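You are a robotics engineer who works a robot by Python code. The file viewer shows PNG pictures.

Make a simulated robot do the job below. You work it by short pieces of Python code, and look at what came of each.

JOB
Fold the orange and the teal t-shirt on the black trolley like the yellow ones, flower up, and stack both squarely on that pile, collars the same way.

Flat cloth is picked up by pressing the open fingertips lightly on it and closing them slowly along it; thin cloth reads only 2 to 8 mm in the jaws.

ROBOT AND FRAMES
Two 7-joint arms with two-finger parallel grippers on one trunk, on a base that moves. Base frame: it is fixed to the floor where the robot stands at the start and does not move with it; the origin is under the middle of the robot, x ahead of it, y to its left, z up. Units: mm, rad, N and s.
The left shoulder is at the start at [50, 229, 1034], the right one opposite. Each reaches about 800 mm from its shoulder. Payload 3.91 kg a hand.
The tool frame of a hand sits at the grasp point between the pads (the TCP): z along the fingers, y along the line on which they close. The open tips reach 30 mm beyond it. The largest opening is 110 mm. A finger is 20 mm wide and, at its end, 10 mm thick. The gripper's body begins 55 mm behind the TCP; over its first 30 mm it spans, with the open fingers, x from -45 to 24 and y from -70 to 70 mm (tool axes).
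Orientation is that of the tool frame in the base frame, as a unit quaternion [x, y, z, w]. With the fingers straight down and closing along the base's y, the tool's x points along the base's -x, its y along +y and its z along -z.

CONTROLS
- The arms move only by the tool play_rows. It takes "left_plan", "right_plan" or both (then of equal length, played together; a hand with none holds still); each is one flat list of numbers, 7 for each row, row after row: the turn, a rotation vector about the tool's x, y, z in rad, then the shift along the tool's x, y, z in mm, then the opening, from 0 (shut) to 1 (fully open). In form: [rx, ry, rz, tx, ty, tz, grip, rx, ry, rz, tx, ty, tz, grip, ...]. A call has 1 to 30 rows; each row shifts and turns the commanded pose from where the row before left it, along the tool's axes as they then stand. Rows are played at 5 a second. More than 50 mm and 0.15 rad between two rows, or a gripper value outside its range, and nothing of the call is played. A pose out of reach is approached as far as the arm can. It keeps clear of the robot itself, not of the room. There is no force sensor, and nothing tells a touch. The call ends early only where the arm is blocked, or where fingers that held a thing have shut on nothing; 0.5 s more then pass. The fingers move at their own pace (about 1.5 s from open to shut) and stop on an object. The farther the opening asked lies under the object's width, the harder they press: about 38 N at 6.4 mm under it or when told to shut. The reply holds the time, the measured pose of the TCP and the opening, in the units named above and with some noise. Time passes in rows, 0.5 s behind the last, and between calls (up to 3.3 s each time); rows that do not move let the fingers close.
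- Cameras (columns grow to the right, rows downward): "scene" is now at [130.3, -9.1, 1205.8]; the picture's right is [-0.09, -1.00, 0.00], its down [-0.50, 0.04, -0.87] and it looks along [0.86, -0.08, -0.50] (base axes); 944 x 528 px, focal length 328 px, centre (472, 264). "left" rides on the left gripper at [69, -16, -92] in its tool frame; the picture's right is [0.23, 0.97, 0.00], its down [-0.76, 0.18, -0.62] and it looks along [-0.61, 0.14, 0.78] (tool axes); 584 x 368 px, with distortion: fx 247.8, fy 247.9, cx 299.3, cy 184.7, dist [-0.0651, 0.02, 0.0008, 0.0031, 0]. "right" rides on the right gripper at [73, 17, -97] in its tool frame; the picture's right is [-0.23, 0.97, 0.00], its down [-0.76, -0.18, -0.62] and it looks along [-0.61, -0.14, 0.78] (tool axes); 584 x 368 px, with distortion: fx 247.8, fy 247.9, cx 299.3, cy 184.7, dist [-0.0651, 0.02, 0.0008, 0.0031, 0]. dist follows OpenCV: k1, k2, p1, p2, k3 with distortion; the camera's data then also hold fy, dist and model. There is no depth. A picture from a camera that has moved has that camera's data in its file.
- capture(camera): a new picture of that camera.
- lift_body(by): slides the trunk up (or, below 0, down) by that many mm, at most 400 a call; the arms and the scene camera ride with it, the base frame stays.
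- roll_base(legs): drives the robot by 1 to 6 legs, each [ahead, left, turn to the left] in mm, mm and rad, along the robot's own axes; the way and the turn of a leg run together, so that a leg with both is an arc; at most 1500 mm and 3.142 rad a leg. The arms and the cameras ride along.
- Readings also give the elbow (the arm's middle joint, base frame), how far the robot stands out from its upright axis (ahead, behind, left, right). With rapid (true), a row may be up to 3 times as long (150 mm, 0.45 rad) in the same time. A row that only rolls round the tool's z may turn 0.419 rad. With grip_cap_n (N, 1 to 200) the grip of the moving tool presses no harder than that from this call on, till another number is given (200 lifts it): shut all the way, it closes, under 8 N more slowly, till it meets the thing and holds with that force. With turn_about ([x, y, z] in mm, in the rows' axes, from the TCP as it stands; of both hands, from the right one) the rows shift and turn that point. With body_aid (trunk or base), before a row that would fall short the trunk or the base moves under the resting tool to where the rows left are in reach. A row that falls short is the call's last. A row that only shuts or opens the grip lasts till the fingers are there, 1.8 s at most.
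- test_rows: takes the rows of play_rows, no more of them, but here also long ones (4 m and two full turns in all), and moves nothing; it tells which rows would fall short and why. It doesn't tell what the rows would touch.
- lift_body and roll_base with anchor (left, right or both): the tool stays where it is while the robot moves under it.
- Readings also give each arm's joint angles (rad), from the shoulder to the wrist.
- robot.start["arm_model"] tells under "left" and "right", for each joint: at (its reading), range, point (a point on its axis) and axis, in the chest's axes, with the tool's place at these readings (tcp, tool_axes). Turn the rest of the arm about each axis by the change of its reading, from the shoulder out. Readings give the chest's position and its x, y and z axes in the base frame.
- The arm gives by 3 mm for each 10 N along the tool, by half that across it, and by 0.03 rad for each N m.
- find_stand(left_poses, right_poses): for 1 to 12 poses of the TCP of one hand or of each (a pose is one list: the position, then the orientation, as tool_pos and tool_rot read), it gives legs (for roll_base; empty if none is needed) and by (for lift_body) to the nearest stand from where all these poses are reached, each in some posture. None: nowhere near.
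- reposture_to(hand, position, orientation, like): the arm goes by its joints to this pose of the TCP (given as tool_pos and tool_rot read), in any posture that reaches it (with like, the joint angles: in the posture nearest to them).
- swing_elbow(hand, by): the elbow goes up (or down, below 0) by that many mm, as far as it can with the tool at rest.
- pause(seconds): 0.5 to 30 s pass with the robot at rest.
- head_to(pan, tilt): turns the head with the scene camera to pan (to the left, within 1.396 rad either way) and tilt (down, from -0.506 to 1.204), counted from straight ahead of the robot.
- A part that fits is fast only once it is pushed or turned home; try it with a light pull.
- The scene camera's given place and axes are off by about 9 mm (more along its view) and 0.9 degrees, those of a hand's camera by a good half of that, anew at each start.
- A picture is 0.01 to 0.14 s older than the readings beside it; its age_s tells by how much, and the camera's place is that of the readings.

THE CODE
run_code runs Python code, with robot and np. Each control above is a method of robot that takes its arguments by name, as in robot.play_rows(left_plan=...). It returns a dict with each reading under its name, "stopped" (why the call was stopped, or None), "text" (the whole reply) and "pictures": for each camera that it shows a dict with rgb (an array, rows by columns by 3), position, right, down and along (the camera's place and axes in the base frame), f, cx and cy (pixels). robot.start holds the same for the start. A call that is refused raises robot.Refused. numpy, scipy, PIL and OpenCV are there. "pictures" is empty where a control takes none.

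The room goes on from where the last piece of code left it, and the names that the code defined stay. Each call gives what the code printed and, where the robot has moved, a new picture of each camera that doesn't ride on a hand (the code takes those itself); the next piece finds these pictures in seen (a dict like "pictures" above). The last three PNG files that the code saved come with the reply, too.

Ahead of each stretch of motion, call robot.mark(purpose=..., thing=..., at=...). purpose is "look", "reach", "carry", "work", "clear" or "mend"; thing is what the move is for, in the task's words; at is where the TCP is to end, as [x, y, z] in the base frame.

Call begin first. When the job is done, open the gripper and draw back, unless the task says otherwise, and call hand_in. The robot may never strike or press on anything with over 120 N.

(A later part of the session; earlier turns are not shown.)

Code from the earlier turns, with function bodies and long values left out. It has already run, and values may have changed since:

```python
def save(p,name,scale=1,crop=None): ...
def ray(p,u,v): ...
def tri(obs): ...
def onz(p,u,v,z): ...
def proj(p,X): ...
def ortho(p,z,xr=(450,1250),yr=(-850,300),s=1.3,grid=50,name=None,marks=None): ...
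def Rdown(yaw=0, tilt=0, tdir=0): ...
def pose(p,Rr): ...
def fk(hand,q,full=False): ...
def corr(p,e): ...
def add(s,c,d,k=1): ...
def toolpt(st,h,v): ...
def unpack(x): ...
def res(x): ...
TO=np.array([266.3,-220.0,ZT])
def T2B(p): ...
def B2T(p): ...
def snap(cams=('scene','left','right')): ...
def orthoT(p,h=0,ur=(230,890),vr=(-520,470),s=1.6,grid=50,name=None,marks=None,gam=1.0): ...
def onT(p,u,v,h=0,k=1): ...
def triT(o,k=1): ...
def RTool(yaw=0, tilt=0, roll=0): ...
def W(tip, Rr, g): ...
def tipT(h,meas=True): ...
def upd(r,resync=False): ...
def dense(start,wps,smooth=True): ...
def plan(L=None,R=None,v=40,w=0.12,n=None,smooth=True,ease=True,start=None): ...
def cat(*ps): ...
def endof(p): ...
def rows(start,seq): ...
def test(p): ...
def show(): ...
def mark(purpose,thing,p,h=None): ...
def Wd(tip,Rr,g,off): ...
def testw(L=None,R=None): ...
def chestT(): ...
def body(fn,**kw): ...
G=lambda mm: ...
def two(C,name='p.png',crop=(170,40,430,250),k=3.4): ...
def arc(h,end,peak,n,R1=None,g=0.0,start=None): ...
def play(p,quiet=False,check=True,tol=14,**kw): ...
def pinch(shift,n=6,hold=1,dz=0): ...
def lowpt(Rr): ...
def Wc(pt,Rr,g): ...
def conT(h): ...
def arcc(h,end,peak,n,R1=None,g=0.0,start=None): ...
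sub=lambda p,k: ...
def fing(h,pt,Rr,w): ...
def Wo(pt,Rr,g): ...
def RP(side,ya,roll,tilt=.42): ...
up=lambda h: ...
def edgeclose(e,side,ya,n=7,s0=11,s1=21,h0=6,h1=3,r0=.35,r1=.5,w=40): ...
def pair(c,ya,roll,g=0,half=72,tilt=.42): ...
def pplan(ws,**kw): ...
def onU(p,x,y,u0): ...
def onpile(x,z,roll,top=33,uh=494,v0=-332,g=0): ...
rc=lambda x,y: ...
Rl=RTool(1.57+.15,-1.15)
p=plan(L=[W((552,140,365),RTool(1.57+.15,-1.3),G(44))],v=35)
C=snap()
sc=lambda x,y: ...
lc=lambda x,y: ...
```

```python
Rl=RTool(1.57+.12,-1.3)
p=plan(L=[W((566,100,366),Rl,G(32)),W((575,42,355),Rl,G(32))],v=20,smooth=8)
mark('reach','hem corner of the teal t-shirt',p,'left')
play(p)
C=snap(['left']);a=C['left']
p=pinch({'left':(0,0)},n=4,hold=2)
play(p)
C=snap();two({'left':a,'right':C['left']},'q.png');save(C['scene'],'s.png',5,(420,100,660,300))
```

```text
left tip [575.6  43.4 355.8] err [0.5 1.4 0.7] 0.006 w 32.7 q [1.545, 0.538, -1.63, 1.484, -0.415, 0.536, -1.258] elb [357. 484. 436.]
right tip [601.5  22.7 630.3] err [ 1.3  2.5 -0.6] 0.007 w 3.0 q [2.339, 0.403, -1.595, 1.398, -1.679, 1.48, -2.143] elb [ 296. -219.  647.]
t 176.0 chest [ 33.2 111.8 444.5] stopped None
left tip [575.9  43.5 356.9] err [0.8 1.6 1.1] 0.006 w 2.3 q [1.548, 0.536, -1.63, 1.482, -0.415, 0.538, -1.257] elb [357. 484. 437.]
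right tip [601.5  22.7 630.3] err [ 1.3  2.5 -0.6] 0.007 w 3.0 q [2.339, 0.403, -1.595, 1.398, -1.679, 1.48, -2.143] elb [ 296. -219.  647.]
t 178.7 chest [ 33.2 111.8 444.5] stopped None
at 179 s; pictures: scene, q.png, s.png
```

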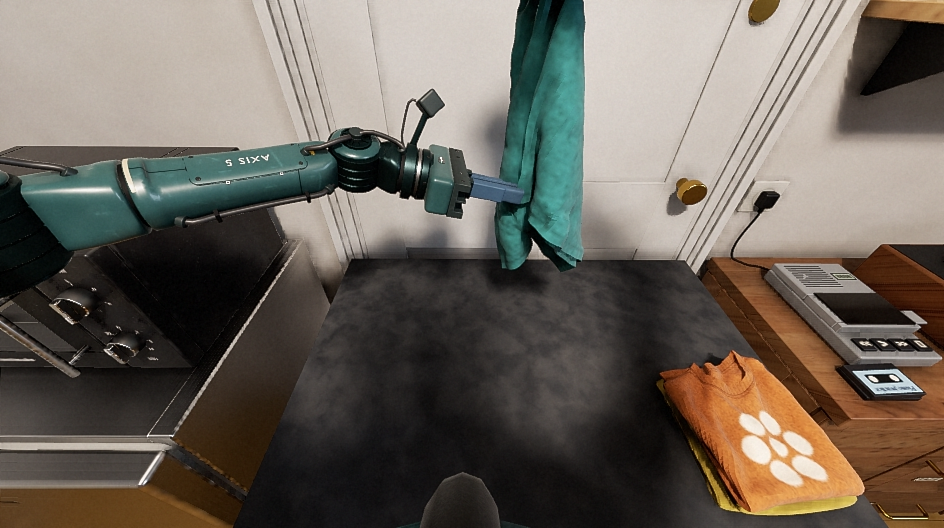

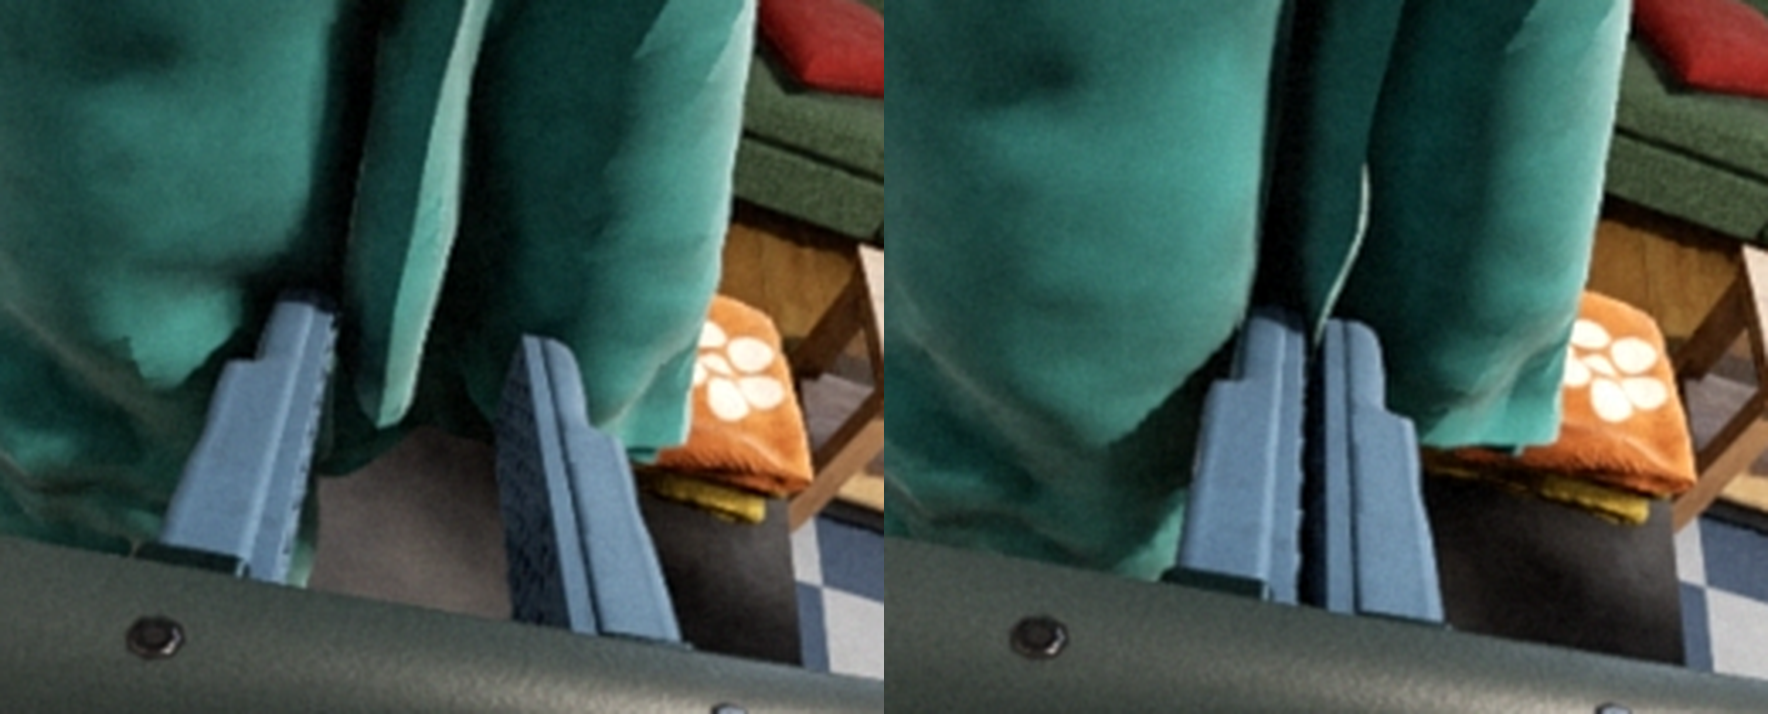

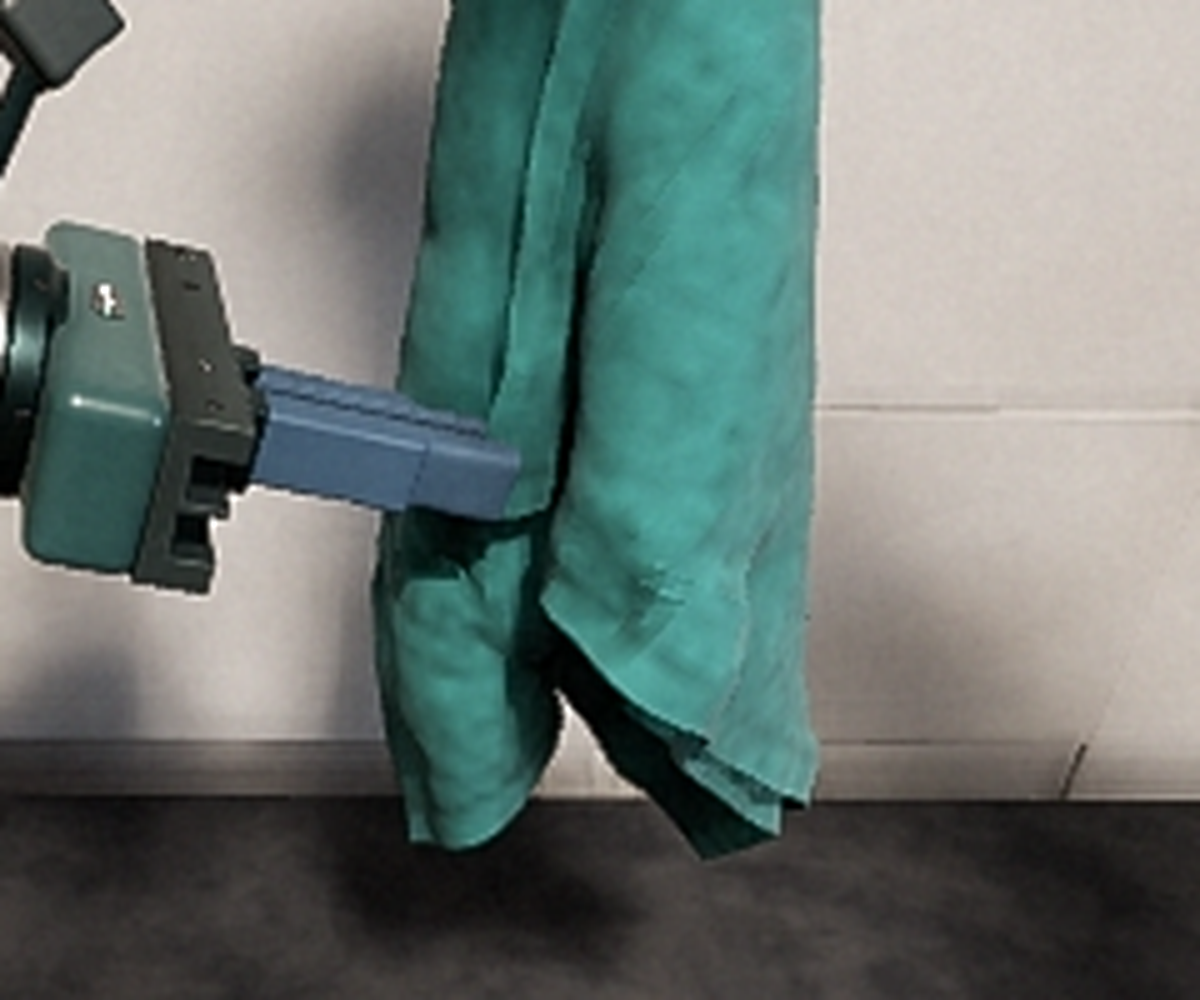

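```python
p=plan(L=[W((565,140,400),RTool(1.6,-1.15),0),W((560,215,500),RTool(1.6,-.85),0),W((560,215,610),RTool(1.7,-.6),0)],
       R=[W((595,10,605),RTool(-.1,.9),0),W((585,-20,560),RTool(-.3,.8),0),W((575,-15,500),RTool(-.5,.7),0)],v=30)
mark('work','shake out the teal t-shirt',p,'left')
play(p)
C=snap();save(C['scene'],'s.png',3,(250,0,700,350))
```

```text
left tip [558.8 216.6 610.9] err [-1.4  1.6  0.8] 0.007 w 2.3 q [2.307, 0.382, -1.801, 0.81, -0.609, 1.689, -0.82] elb [303. 440. 639.]
right tip [576.  -13.  499.8] err [ 0.9  2.  -0.2] 0.007 w 3.0 q [2.238, 0.379, -1.733, 1.557, -1.663, 1.712, -1.576] elb [ 320. -212.  624.]
t 182.0 chest [ 33.  111.6 444.2] stopped None
at 184 s; pictures: scene, s.png
```

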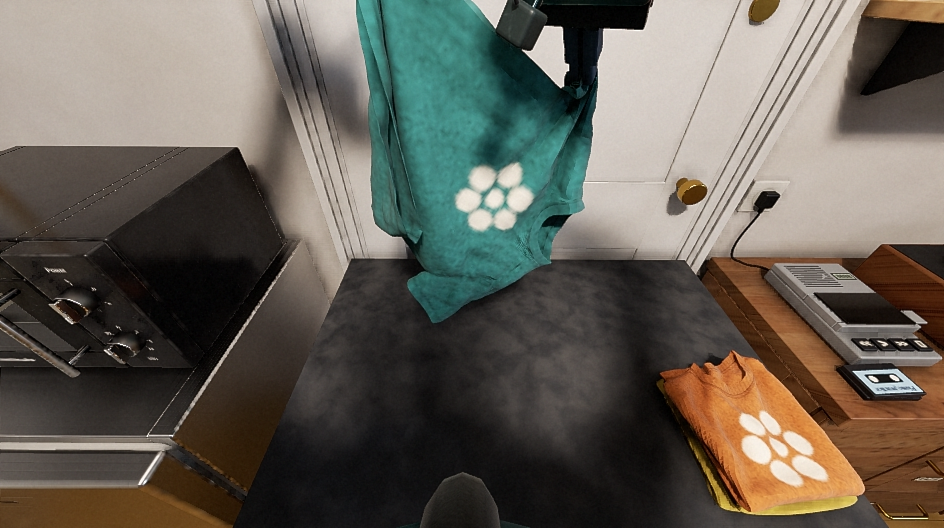

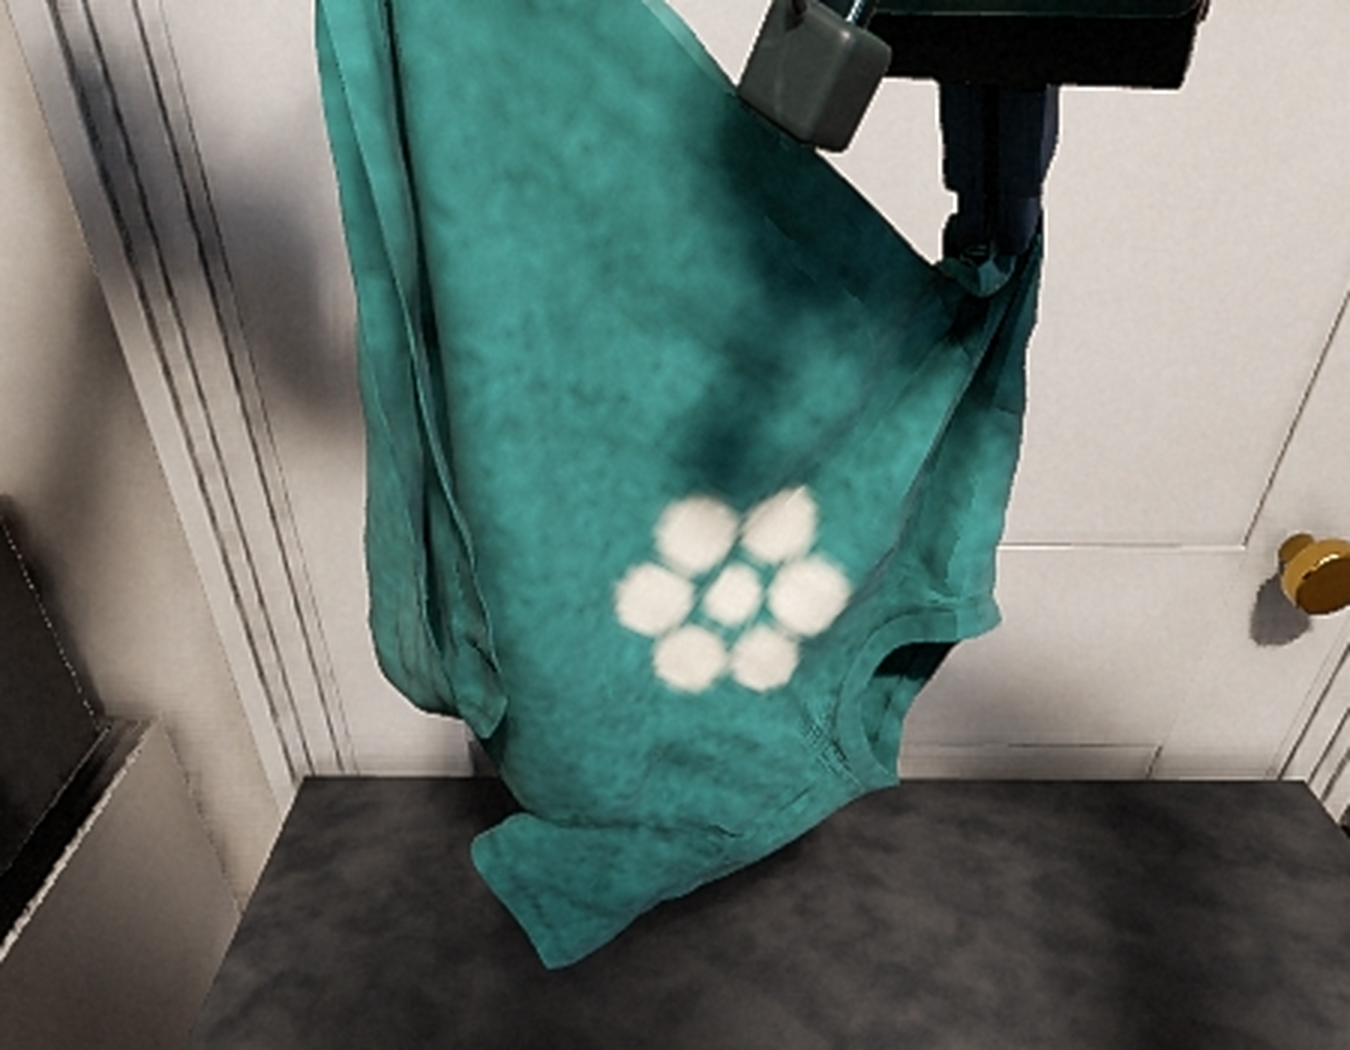

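```python
p1=plan(R=[W((570,50,420),RTool(-.6,.5),0)],v=30)
p2=plan(R=[W((568,52,415),RTool(-.7,.4),G(30))],n=3,ease=False,start=endof(p1))
p3=plan(R=[W((545,-20,400),RTool(-1.2,-.1),G(40)),W((500,-40,340),RTool(-1.75,-.9),G(40))],L=[W((560,205,615),RTool(2.4,-.3),0),W((560,195,615),RTool(3.3,-.25),0)],v=30,w=.13,start=endof(p2))
mark('reach','second hem corner of the teal t-shirt',p3,'right')
play(cat(p1,p2,p3))
r=robot.pause(seconds=1.0);upd(r)
C=snap();save(C['scene'],'s.png',3,(250,0,700,350));save(C['right'],'r.png',2.6)
```

```text
left tip [559.  196.8 615.8] err [-0.9  1.8  0.8] 0.003 w 2.3 q [2.496, -0.016, -2.197, 0.632, -0.73, 1.822, 0.672] elb [278. 322. 685.]
right tip [500.8 -38.9 340. ] err [1.  1.1 0.2] 0.009 w 39.1 q [1.592, 1.14, -1.491, 1.848, -0.906, 0.997, -0.845] elb [ 234. -390.  449.]
t 189.7 chest [ 33.1 111.9 444.1] stopped None
at 191 s; pictures: scene, s.png, r.png
```

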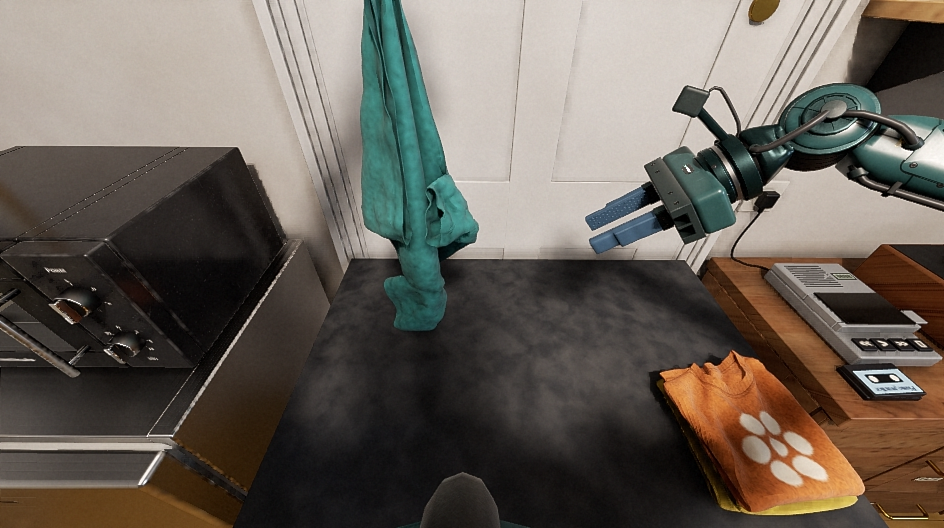

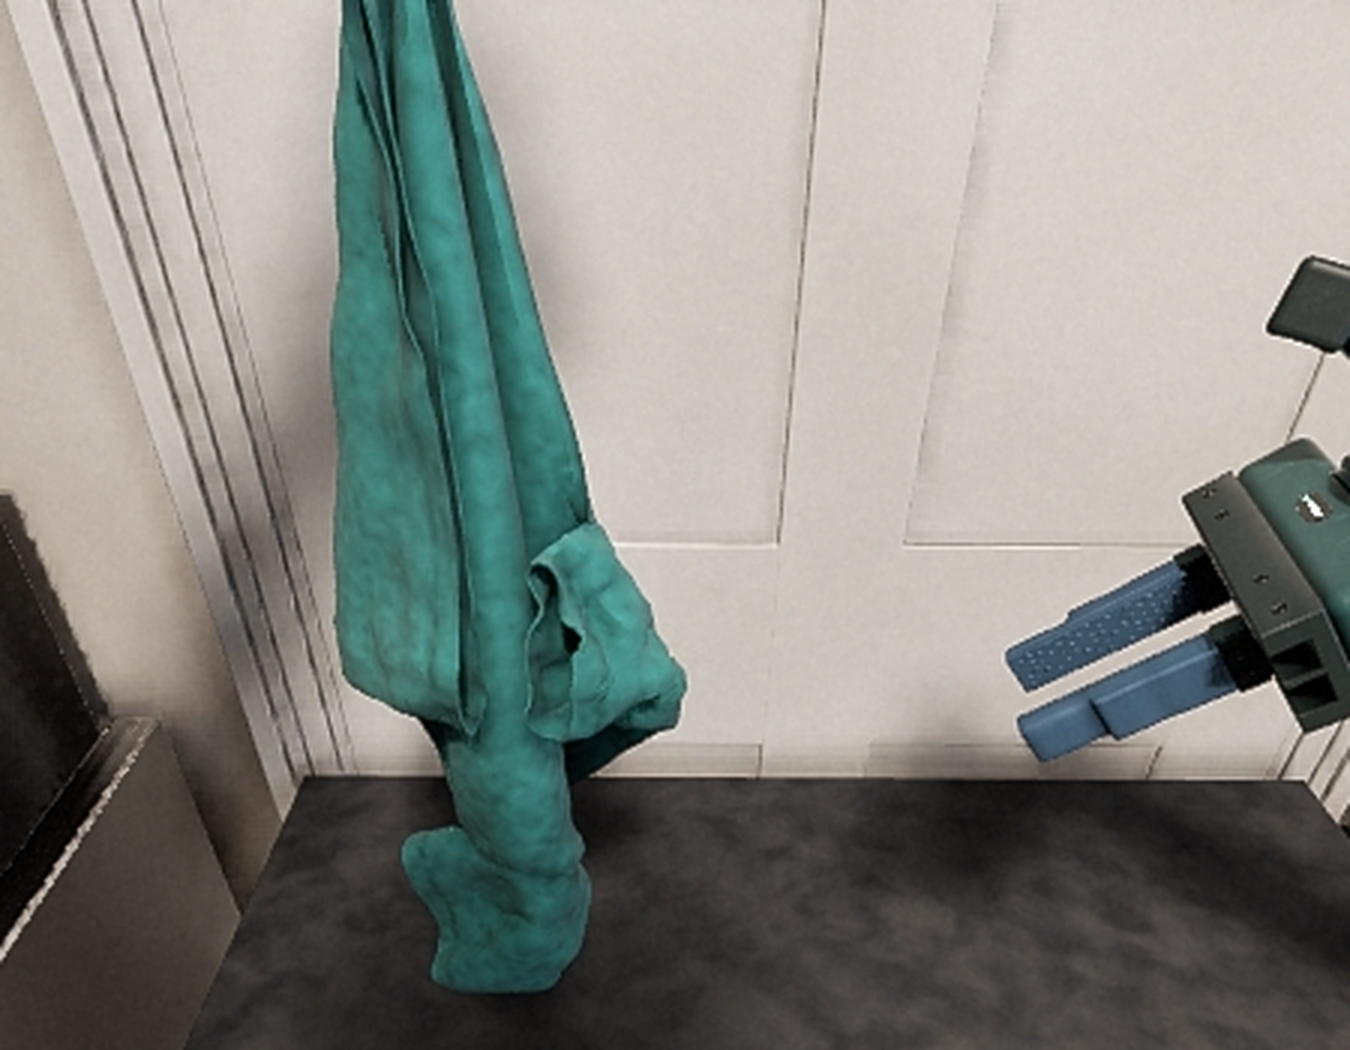

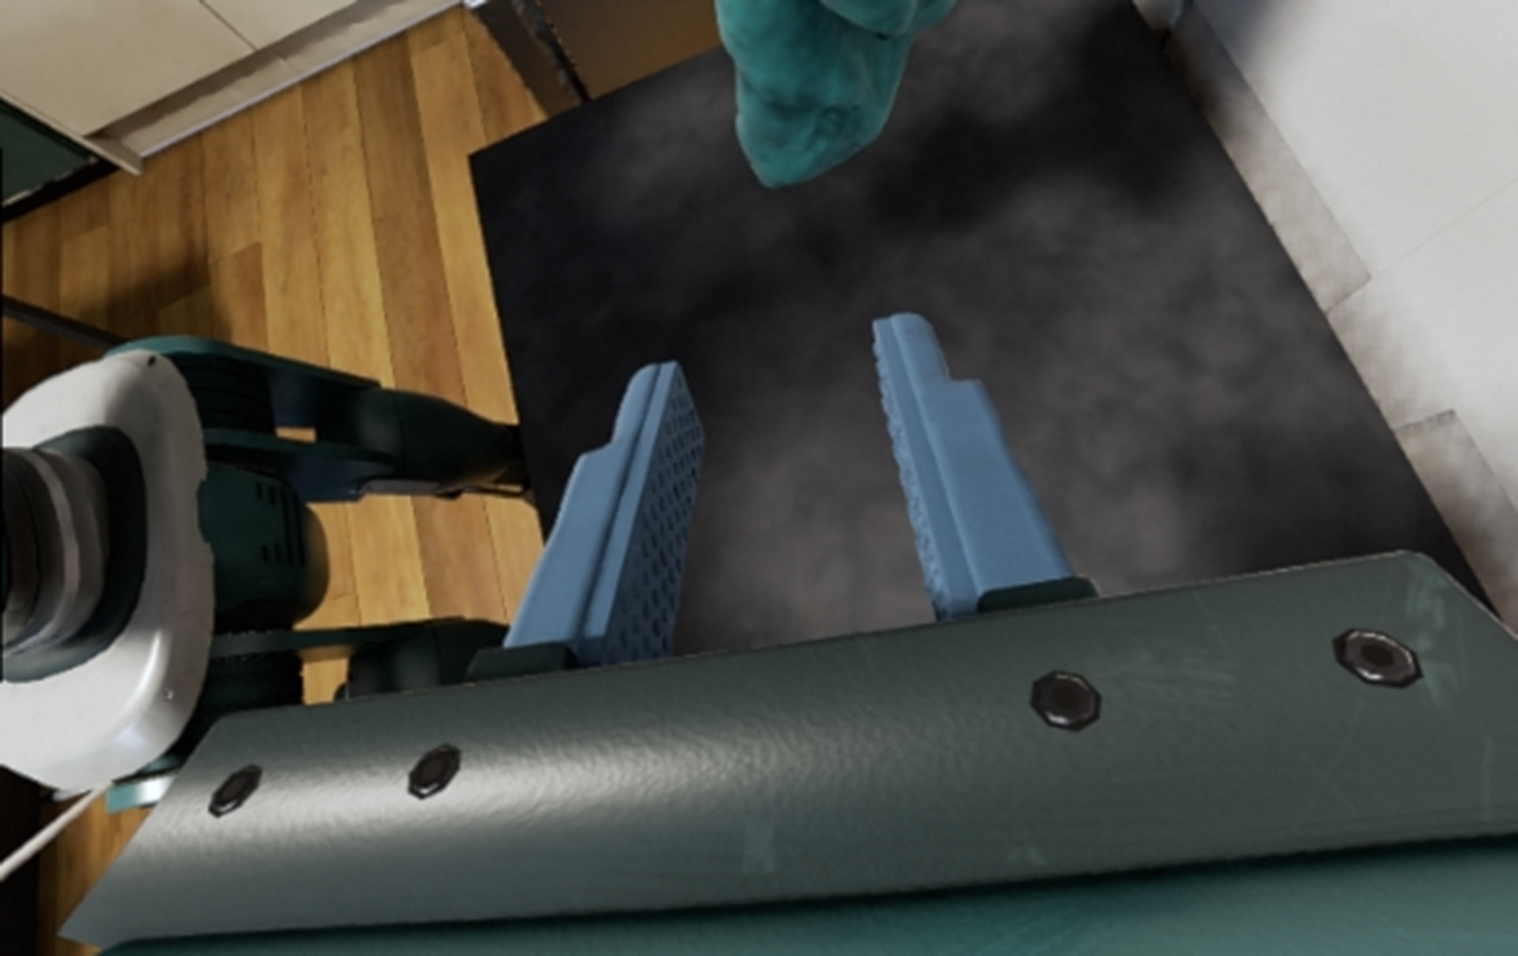

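```python
for u0 in(490,510,530): print(u0,[onU(C['scene'],250+x/3,y/3,u0) for x,y in[(472,735),(345,680),(530,720)]])
p=plan(R=[W((478,95,335),RTool(-1.9,-1.3),G(36))],v=35)
mark('reach','second hem corner of the teal t-shirt',p,'right')
play(p)
C=snap();save(C['scene'],'s.png',5,(330,110,570,310));save(C['right'],'r.png',2.6)
```

```text
490 [array([490. , 191.3, 330.2]), array([490. , 238.5, 357.3]), array([490. , 166.6, 338.1])]
510 [array([510. , 196.2, 315. ]), array([510. , 246.2, 343.7]), array([510. , 170. , 323.4])]
530 [array([530. , 201.1, 299.8]), array([530. , 254. , 330.2]), array([530. , 173.3, 308.6])]
left tip [559.2 197.  615.7] err [-0.7  2.   0.7] 0.002 w 2.3 q [2.498, -0.009, -2.197, 0.649, -0.73, 1.813, 0.675] elb [278. 324. 687.]
right tip [477.9  95.7 334.9] err [0.1 0.7 0.1] 0.009 w 36.5 q [1.475, 1.009, -1.641, 2.131, -1.15, 0.208, -0.562] elb [ 267. -367.  427.]
t 192.7 chest [ 33.  111.8 446.2] stopped None
at 193 s; pictures: scene, s.png, r.png
```

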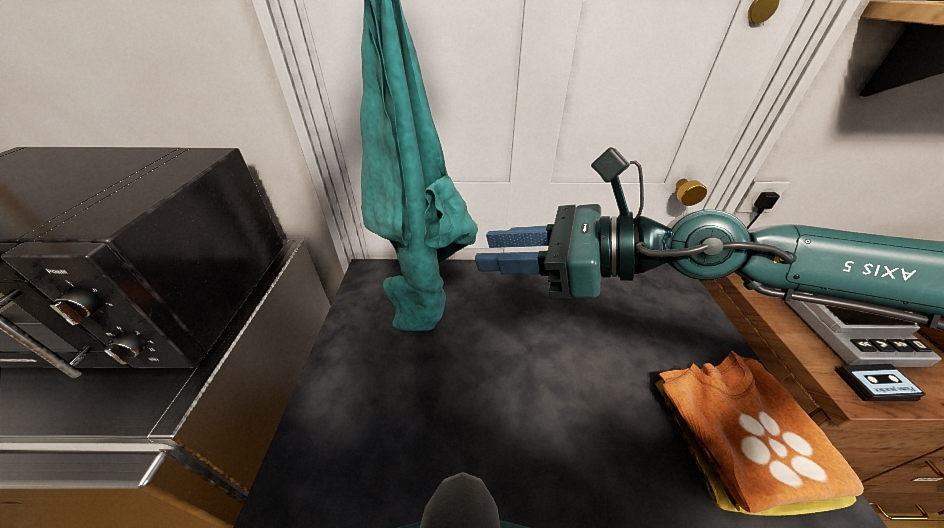

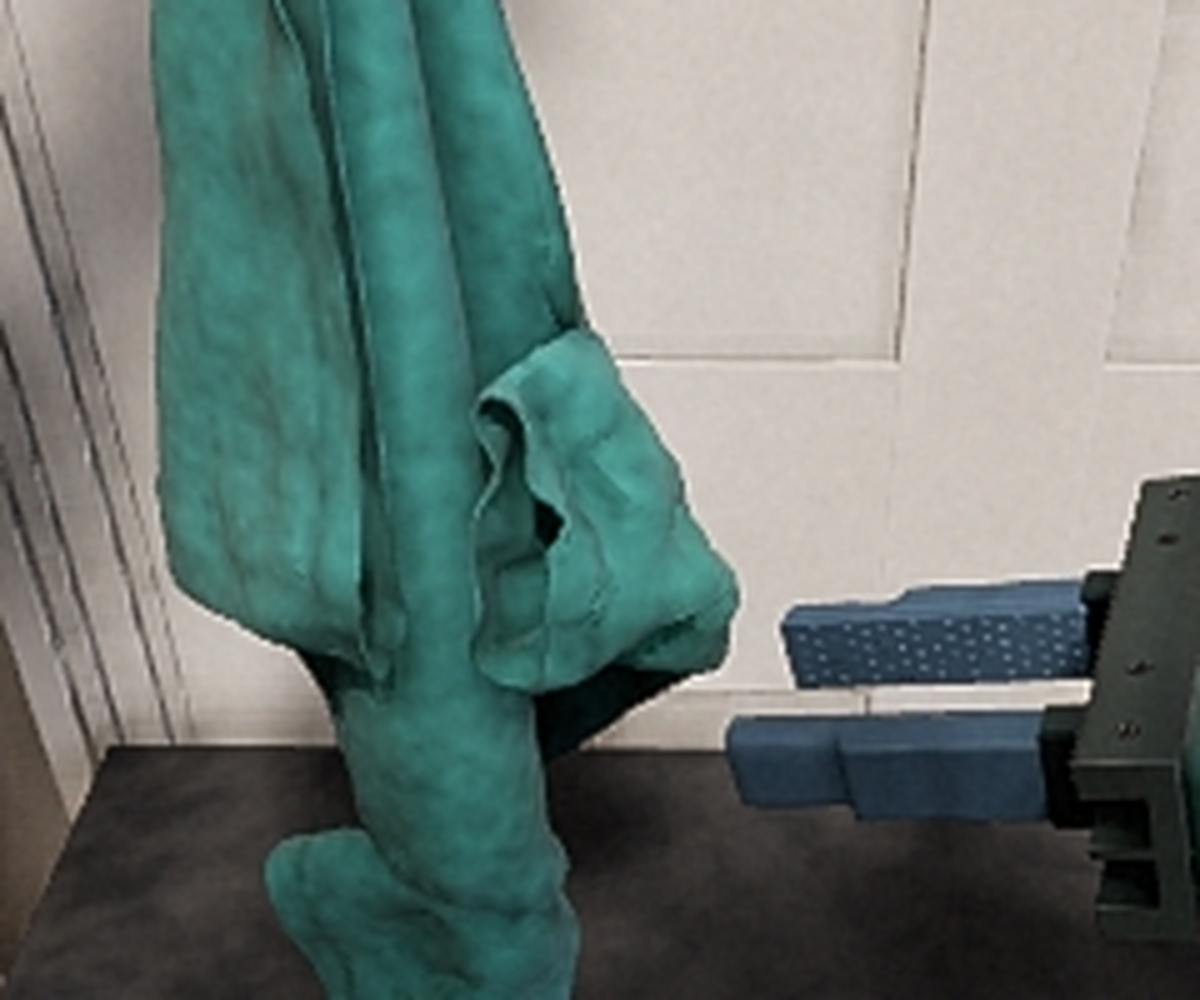

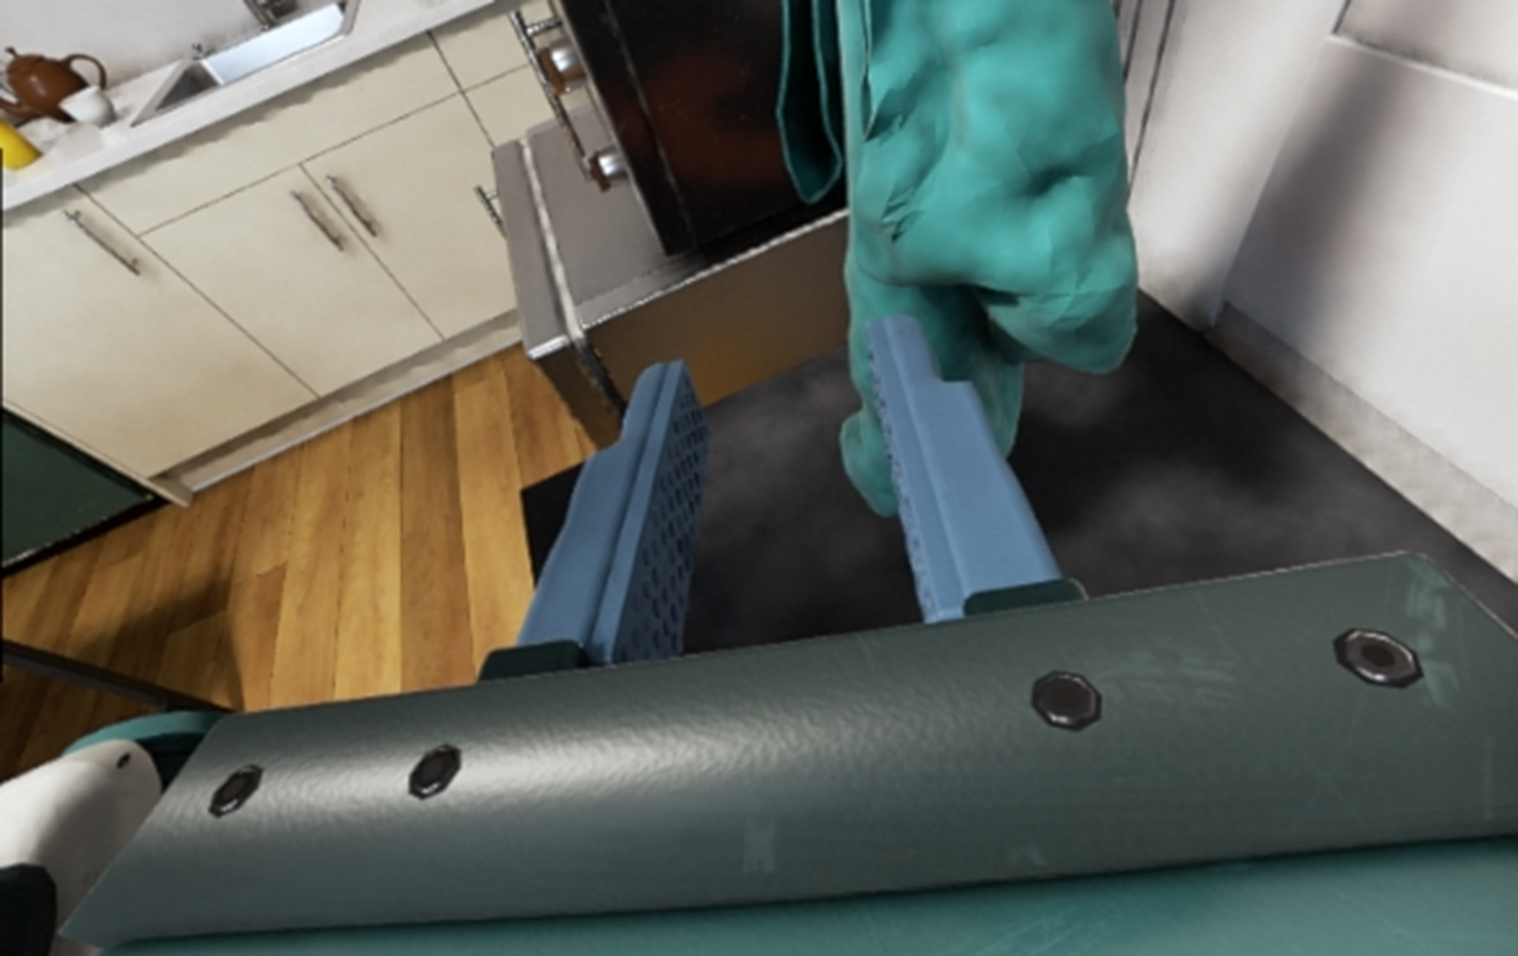

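```python
sc=lambda x,y:(C['scene'],330+x/5,110+y/5)
rc=lambda x,y:(C['right'],x/2.6,y/2.6)
print('corner',triT([sc(378,683),rc(812,203)]))
print('near edge',[triT([sc(360,600),rc(*l)]) for l in[(783,150),(779,110)]])
print('far edge',[triT([sc(403,625),rc(*l)]) for l in[(841,165),(835,140)]])
print('sleeve',triT([sc(548,690),rc(900,285)]),triT([sc(738,600),rc(1085,290)]),triT([sc(562,525),rc(868,125)]))
print('cam',B2T(C['right']['position']))
```

```text
corner (array([526.2, 202.9, 301.6]), [0.3, 0.3])
near edge [(array([521.2, 202.3, 328.3]), [4.2, 4.2]), (array([520.5, 202.9, 335.4]), [1.5, 1.5])]
far edge [(array([536.5, 196. , 314.5]), [0.1, 0.1]), (array([534.1, 196. , 320.4]), [3.7, 3.7])]
sleeve (array([536.5, 156.7, 290.7]), [0.9, 0.9]) (array([562.5, 103.4, 308. ]), [2.3, 2.3]) (array([528.1, 149. , 350.8]), [1.3, 1.3])
cam [462.795  -1.827 430.809]
at 193 s; pictures: none, as the robot has not moved
```

```python
Rr2=RTool(-2.12,-1.3);dv=np.array([.522,.853,0])
tip=np.array([527,201,312.])+dv*21
p=plan(R=[W(tip-dv*70+up(14),Rr2,G(34)),W(tip,Rr2,G(34))],v=20,smooth=8)
mark('reach','second hem corner of the teal t-shirt',p,'right')
play(p)
C=snap(['right']);a=C['right'];two({'left':a,'right':a},'q.png')
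```

```text
left tip [559.4 196.9 615.3] err [-0.5  1.9  0.3] 0.002 w 2.3 q [2.496, -0.012, -2.197, 0.641, -0.731, 1.817, 0.672] elb [277. 322. 685.]
right tip [537.5 220.1 311.4] err [-0.2  1.1 -0.5] 0.01 w 33.4 q [1.941, 0.332, -2.248, 1.911, -0.515, -0.476, -0.696] elb [ 367. -202.  541.]
t 195.2 chest [ 33.2 111.7 444.8] stopped None
at 196 s; pictures: scene, q.png
```

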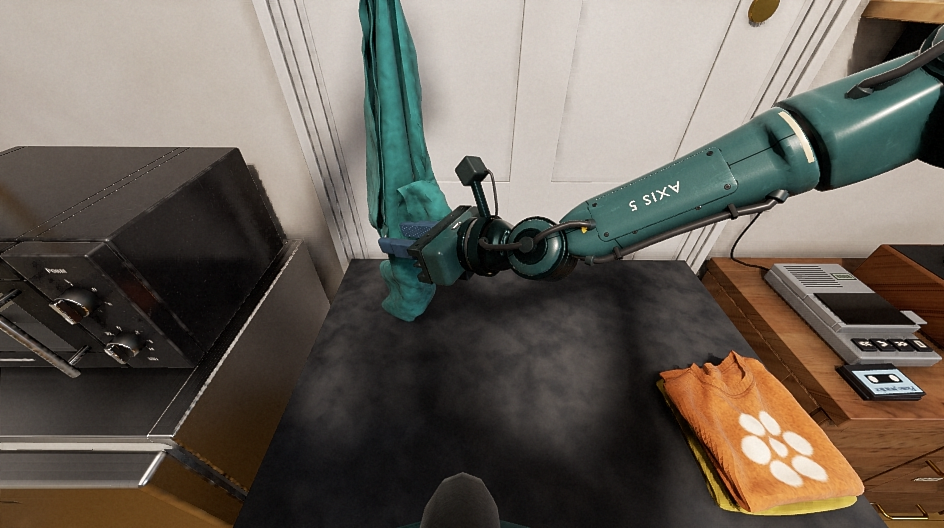

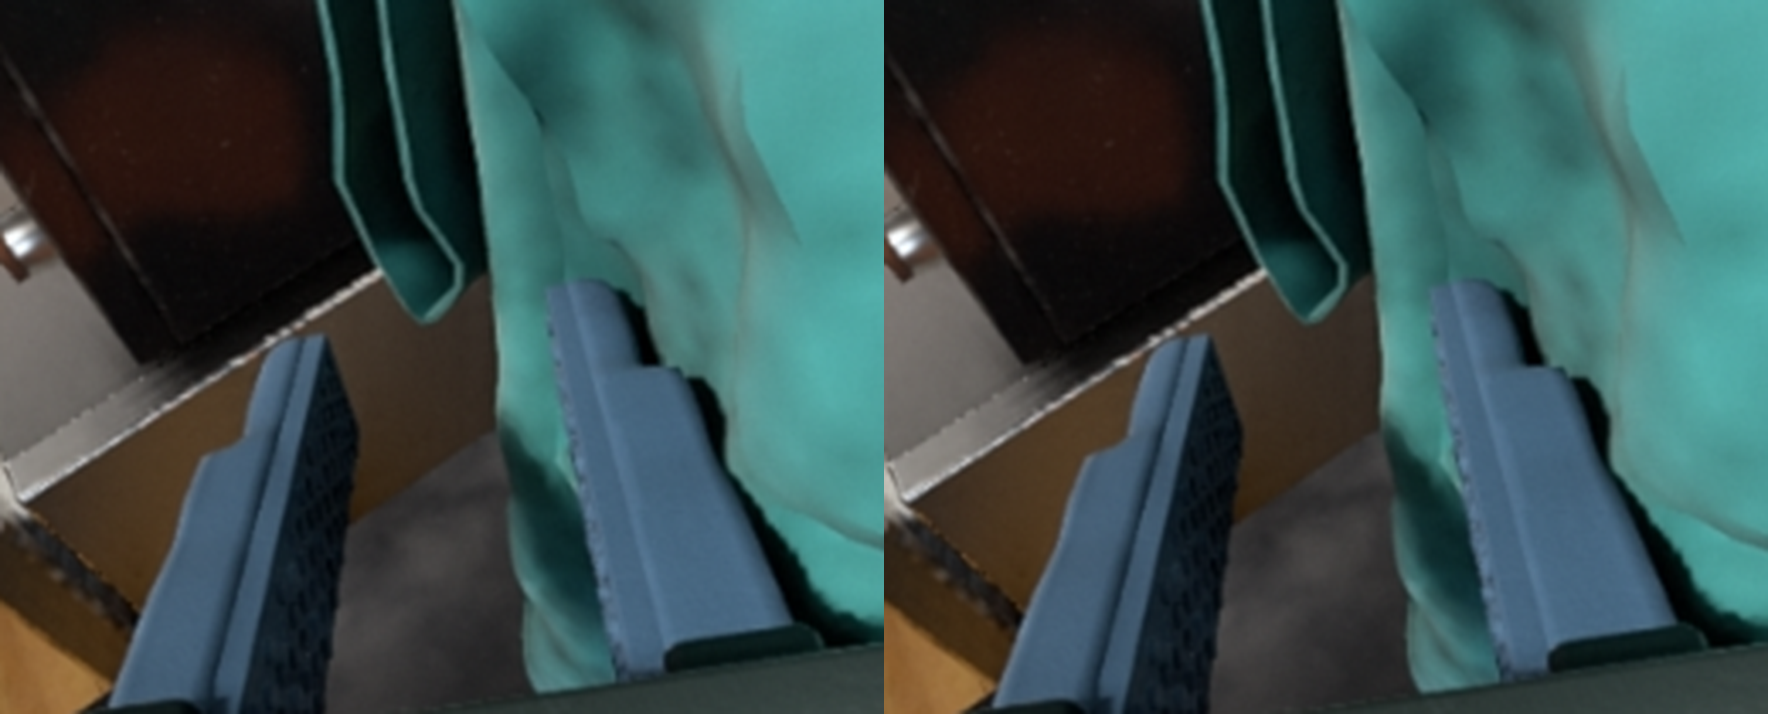

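```python
C=snap();save(C['scene'],'s.png',10,(350,170,470,280))
cr=C['right'];uv=(428/3.4+170,323/3.4+40)
o,d=ray(cr,*uv)
for dist in(140,160,180,200):
    X=o+d*dist;print(dist,B2T(X).round(),((proj(C['scene'],X)-[350,170])*10).round())
save(cr,'r.png',2)
```

```text
140 [540. 225. 314.] [403. 628.]
160 [546. 239. 300.] [329. 682.]
180 [551. 253. 287.] [258. 734.]
200 [557. 266. 274.] [191. 782.]
at 197 s; pictures: s.png, r.png
```

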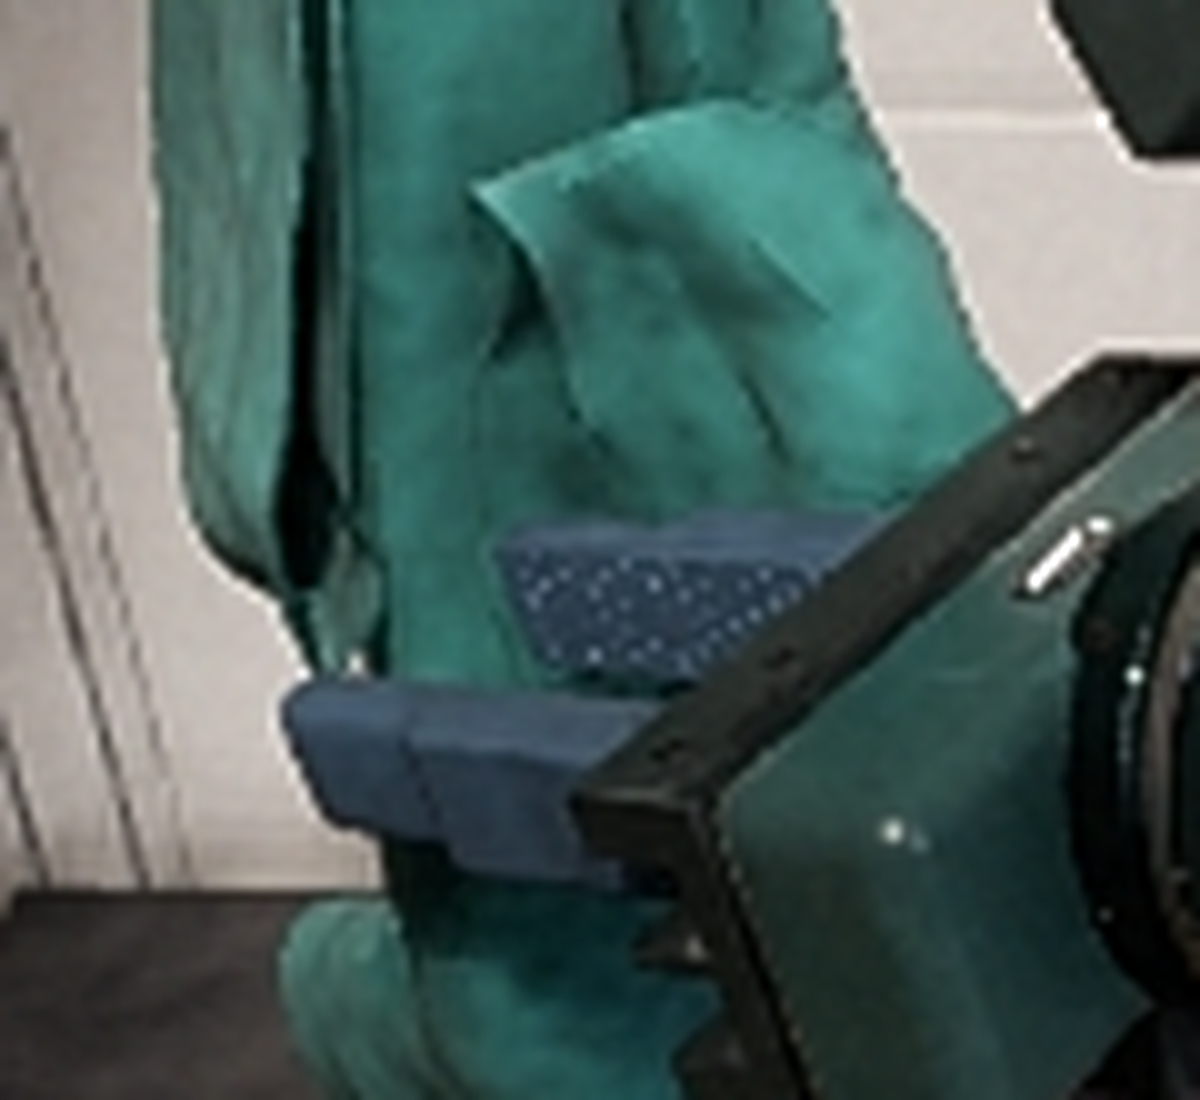

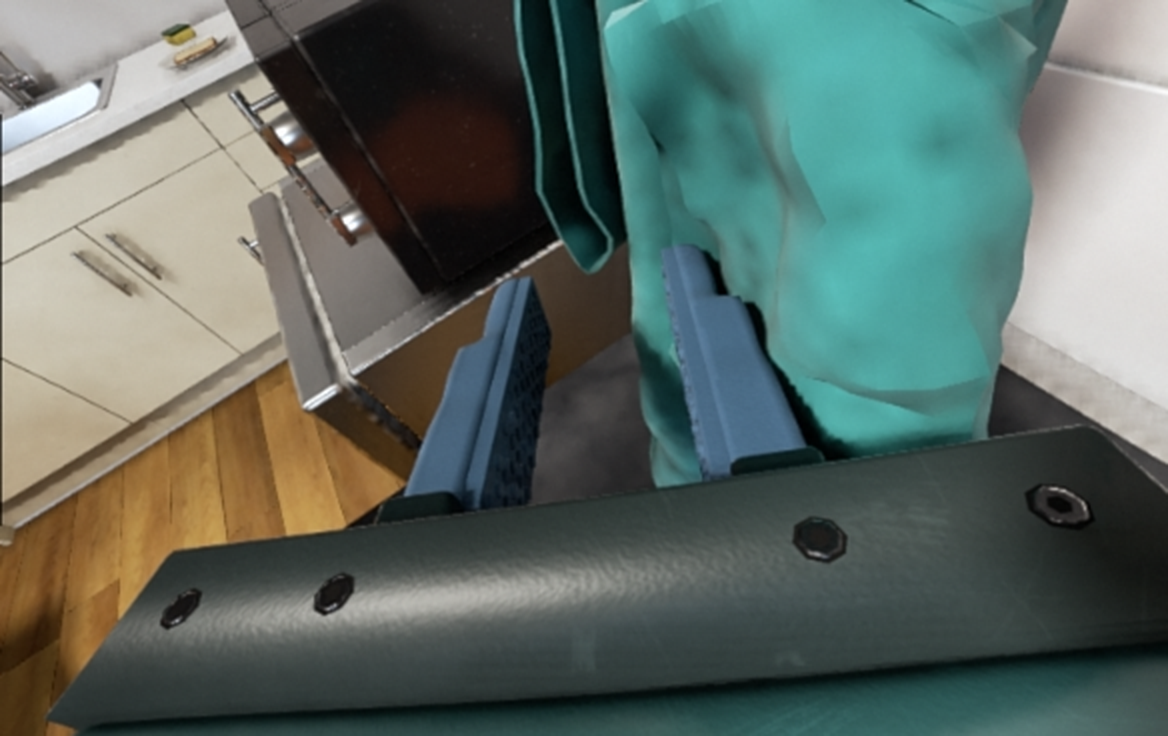

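```python
Rr2=RTool(-2.17,-1.85);zv=B2T(TO+Rr2.apply([0,0,1]));print(zv)
p=plan(R=[W((505,175,308),RTool(-2.12,-1.45),G(28)),W(np.array([524,204,290.])-zv*28,Rr2,G(24))],v=20,w=.1,smooth=8)
mark('mend','second hem corner of the teal t-shirt',p,'right')
play(p)
r=robot.pause(seconds=1.0);upd(r)
C=snap();save(C['scene'],'s.png',10,(350,170,470,280));save(C['right'],'r.png',2.6)
```

```text
[0.542 0.794 0.276]
left tip [559.4 197.  615.4] err [-0.5  2.   0.4] 0.002 w 2.3 q [2.498, -0.01, -2.197, 0.641, -0.731, 1.817, 0.672] elb [278. 322. 686.]
right tip [507.8 182.2 281.5] err [-0.9  0.3 -0.6] 0.009 w 24.7 q [1.41, 0.475, -2.149, 1.859, -1.283, -0.997, -0.564] elb [ 363. -242.  389.]
t 199.6 chest [ 33.2 111.8 445. ] stopped None
at 201 s; pictures: scene, s.png, r.png
```

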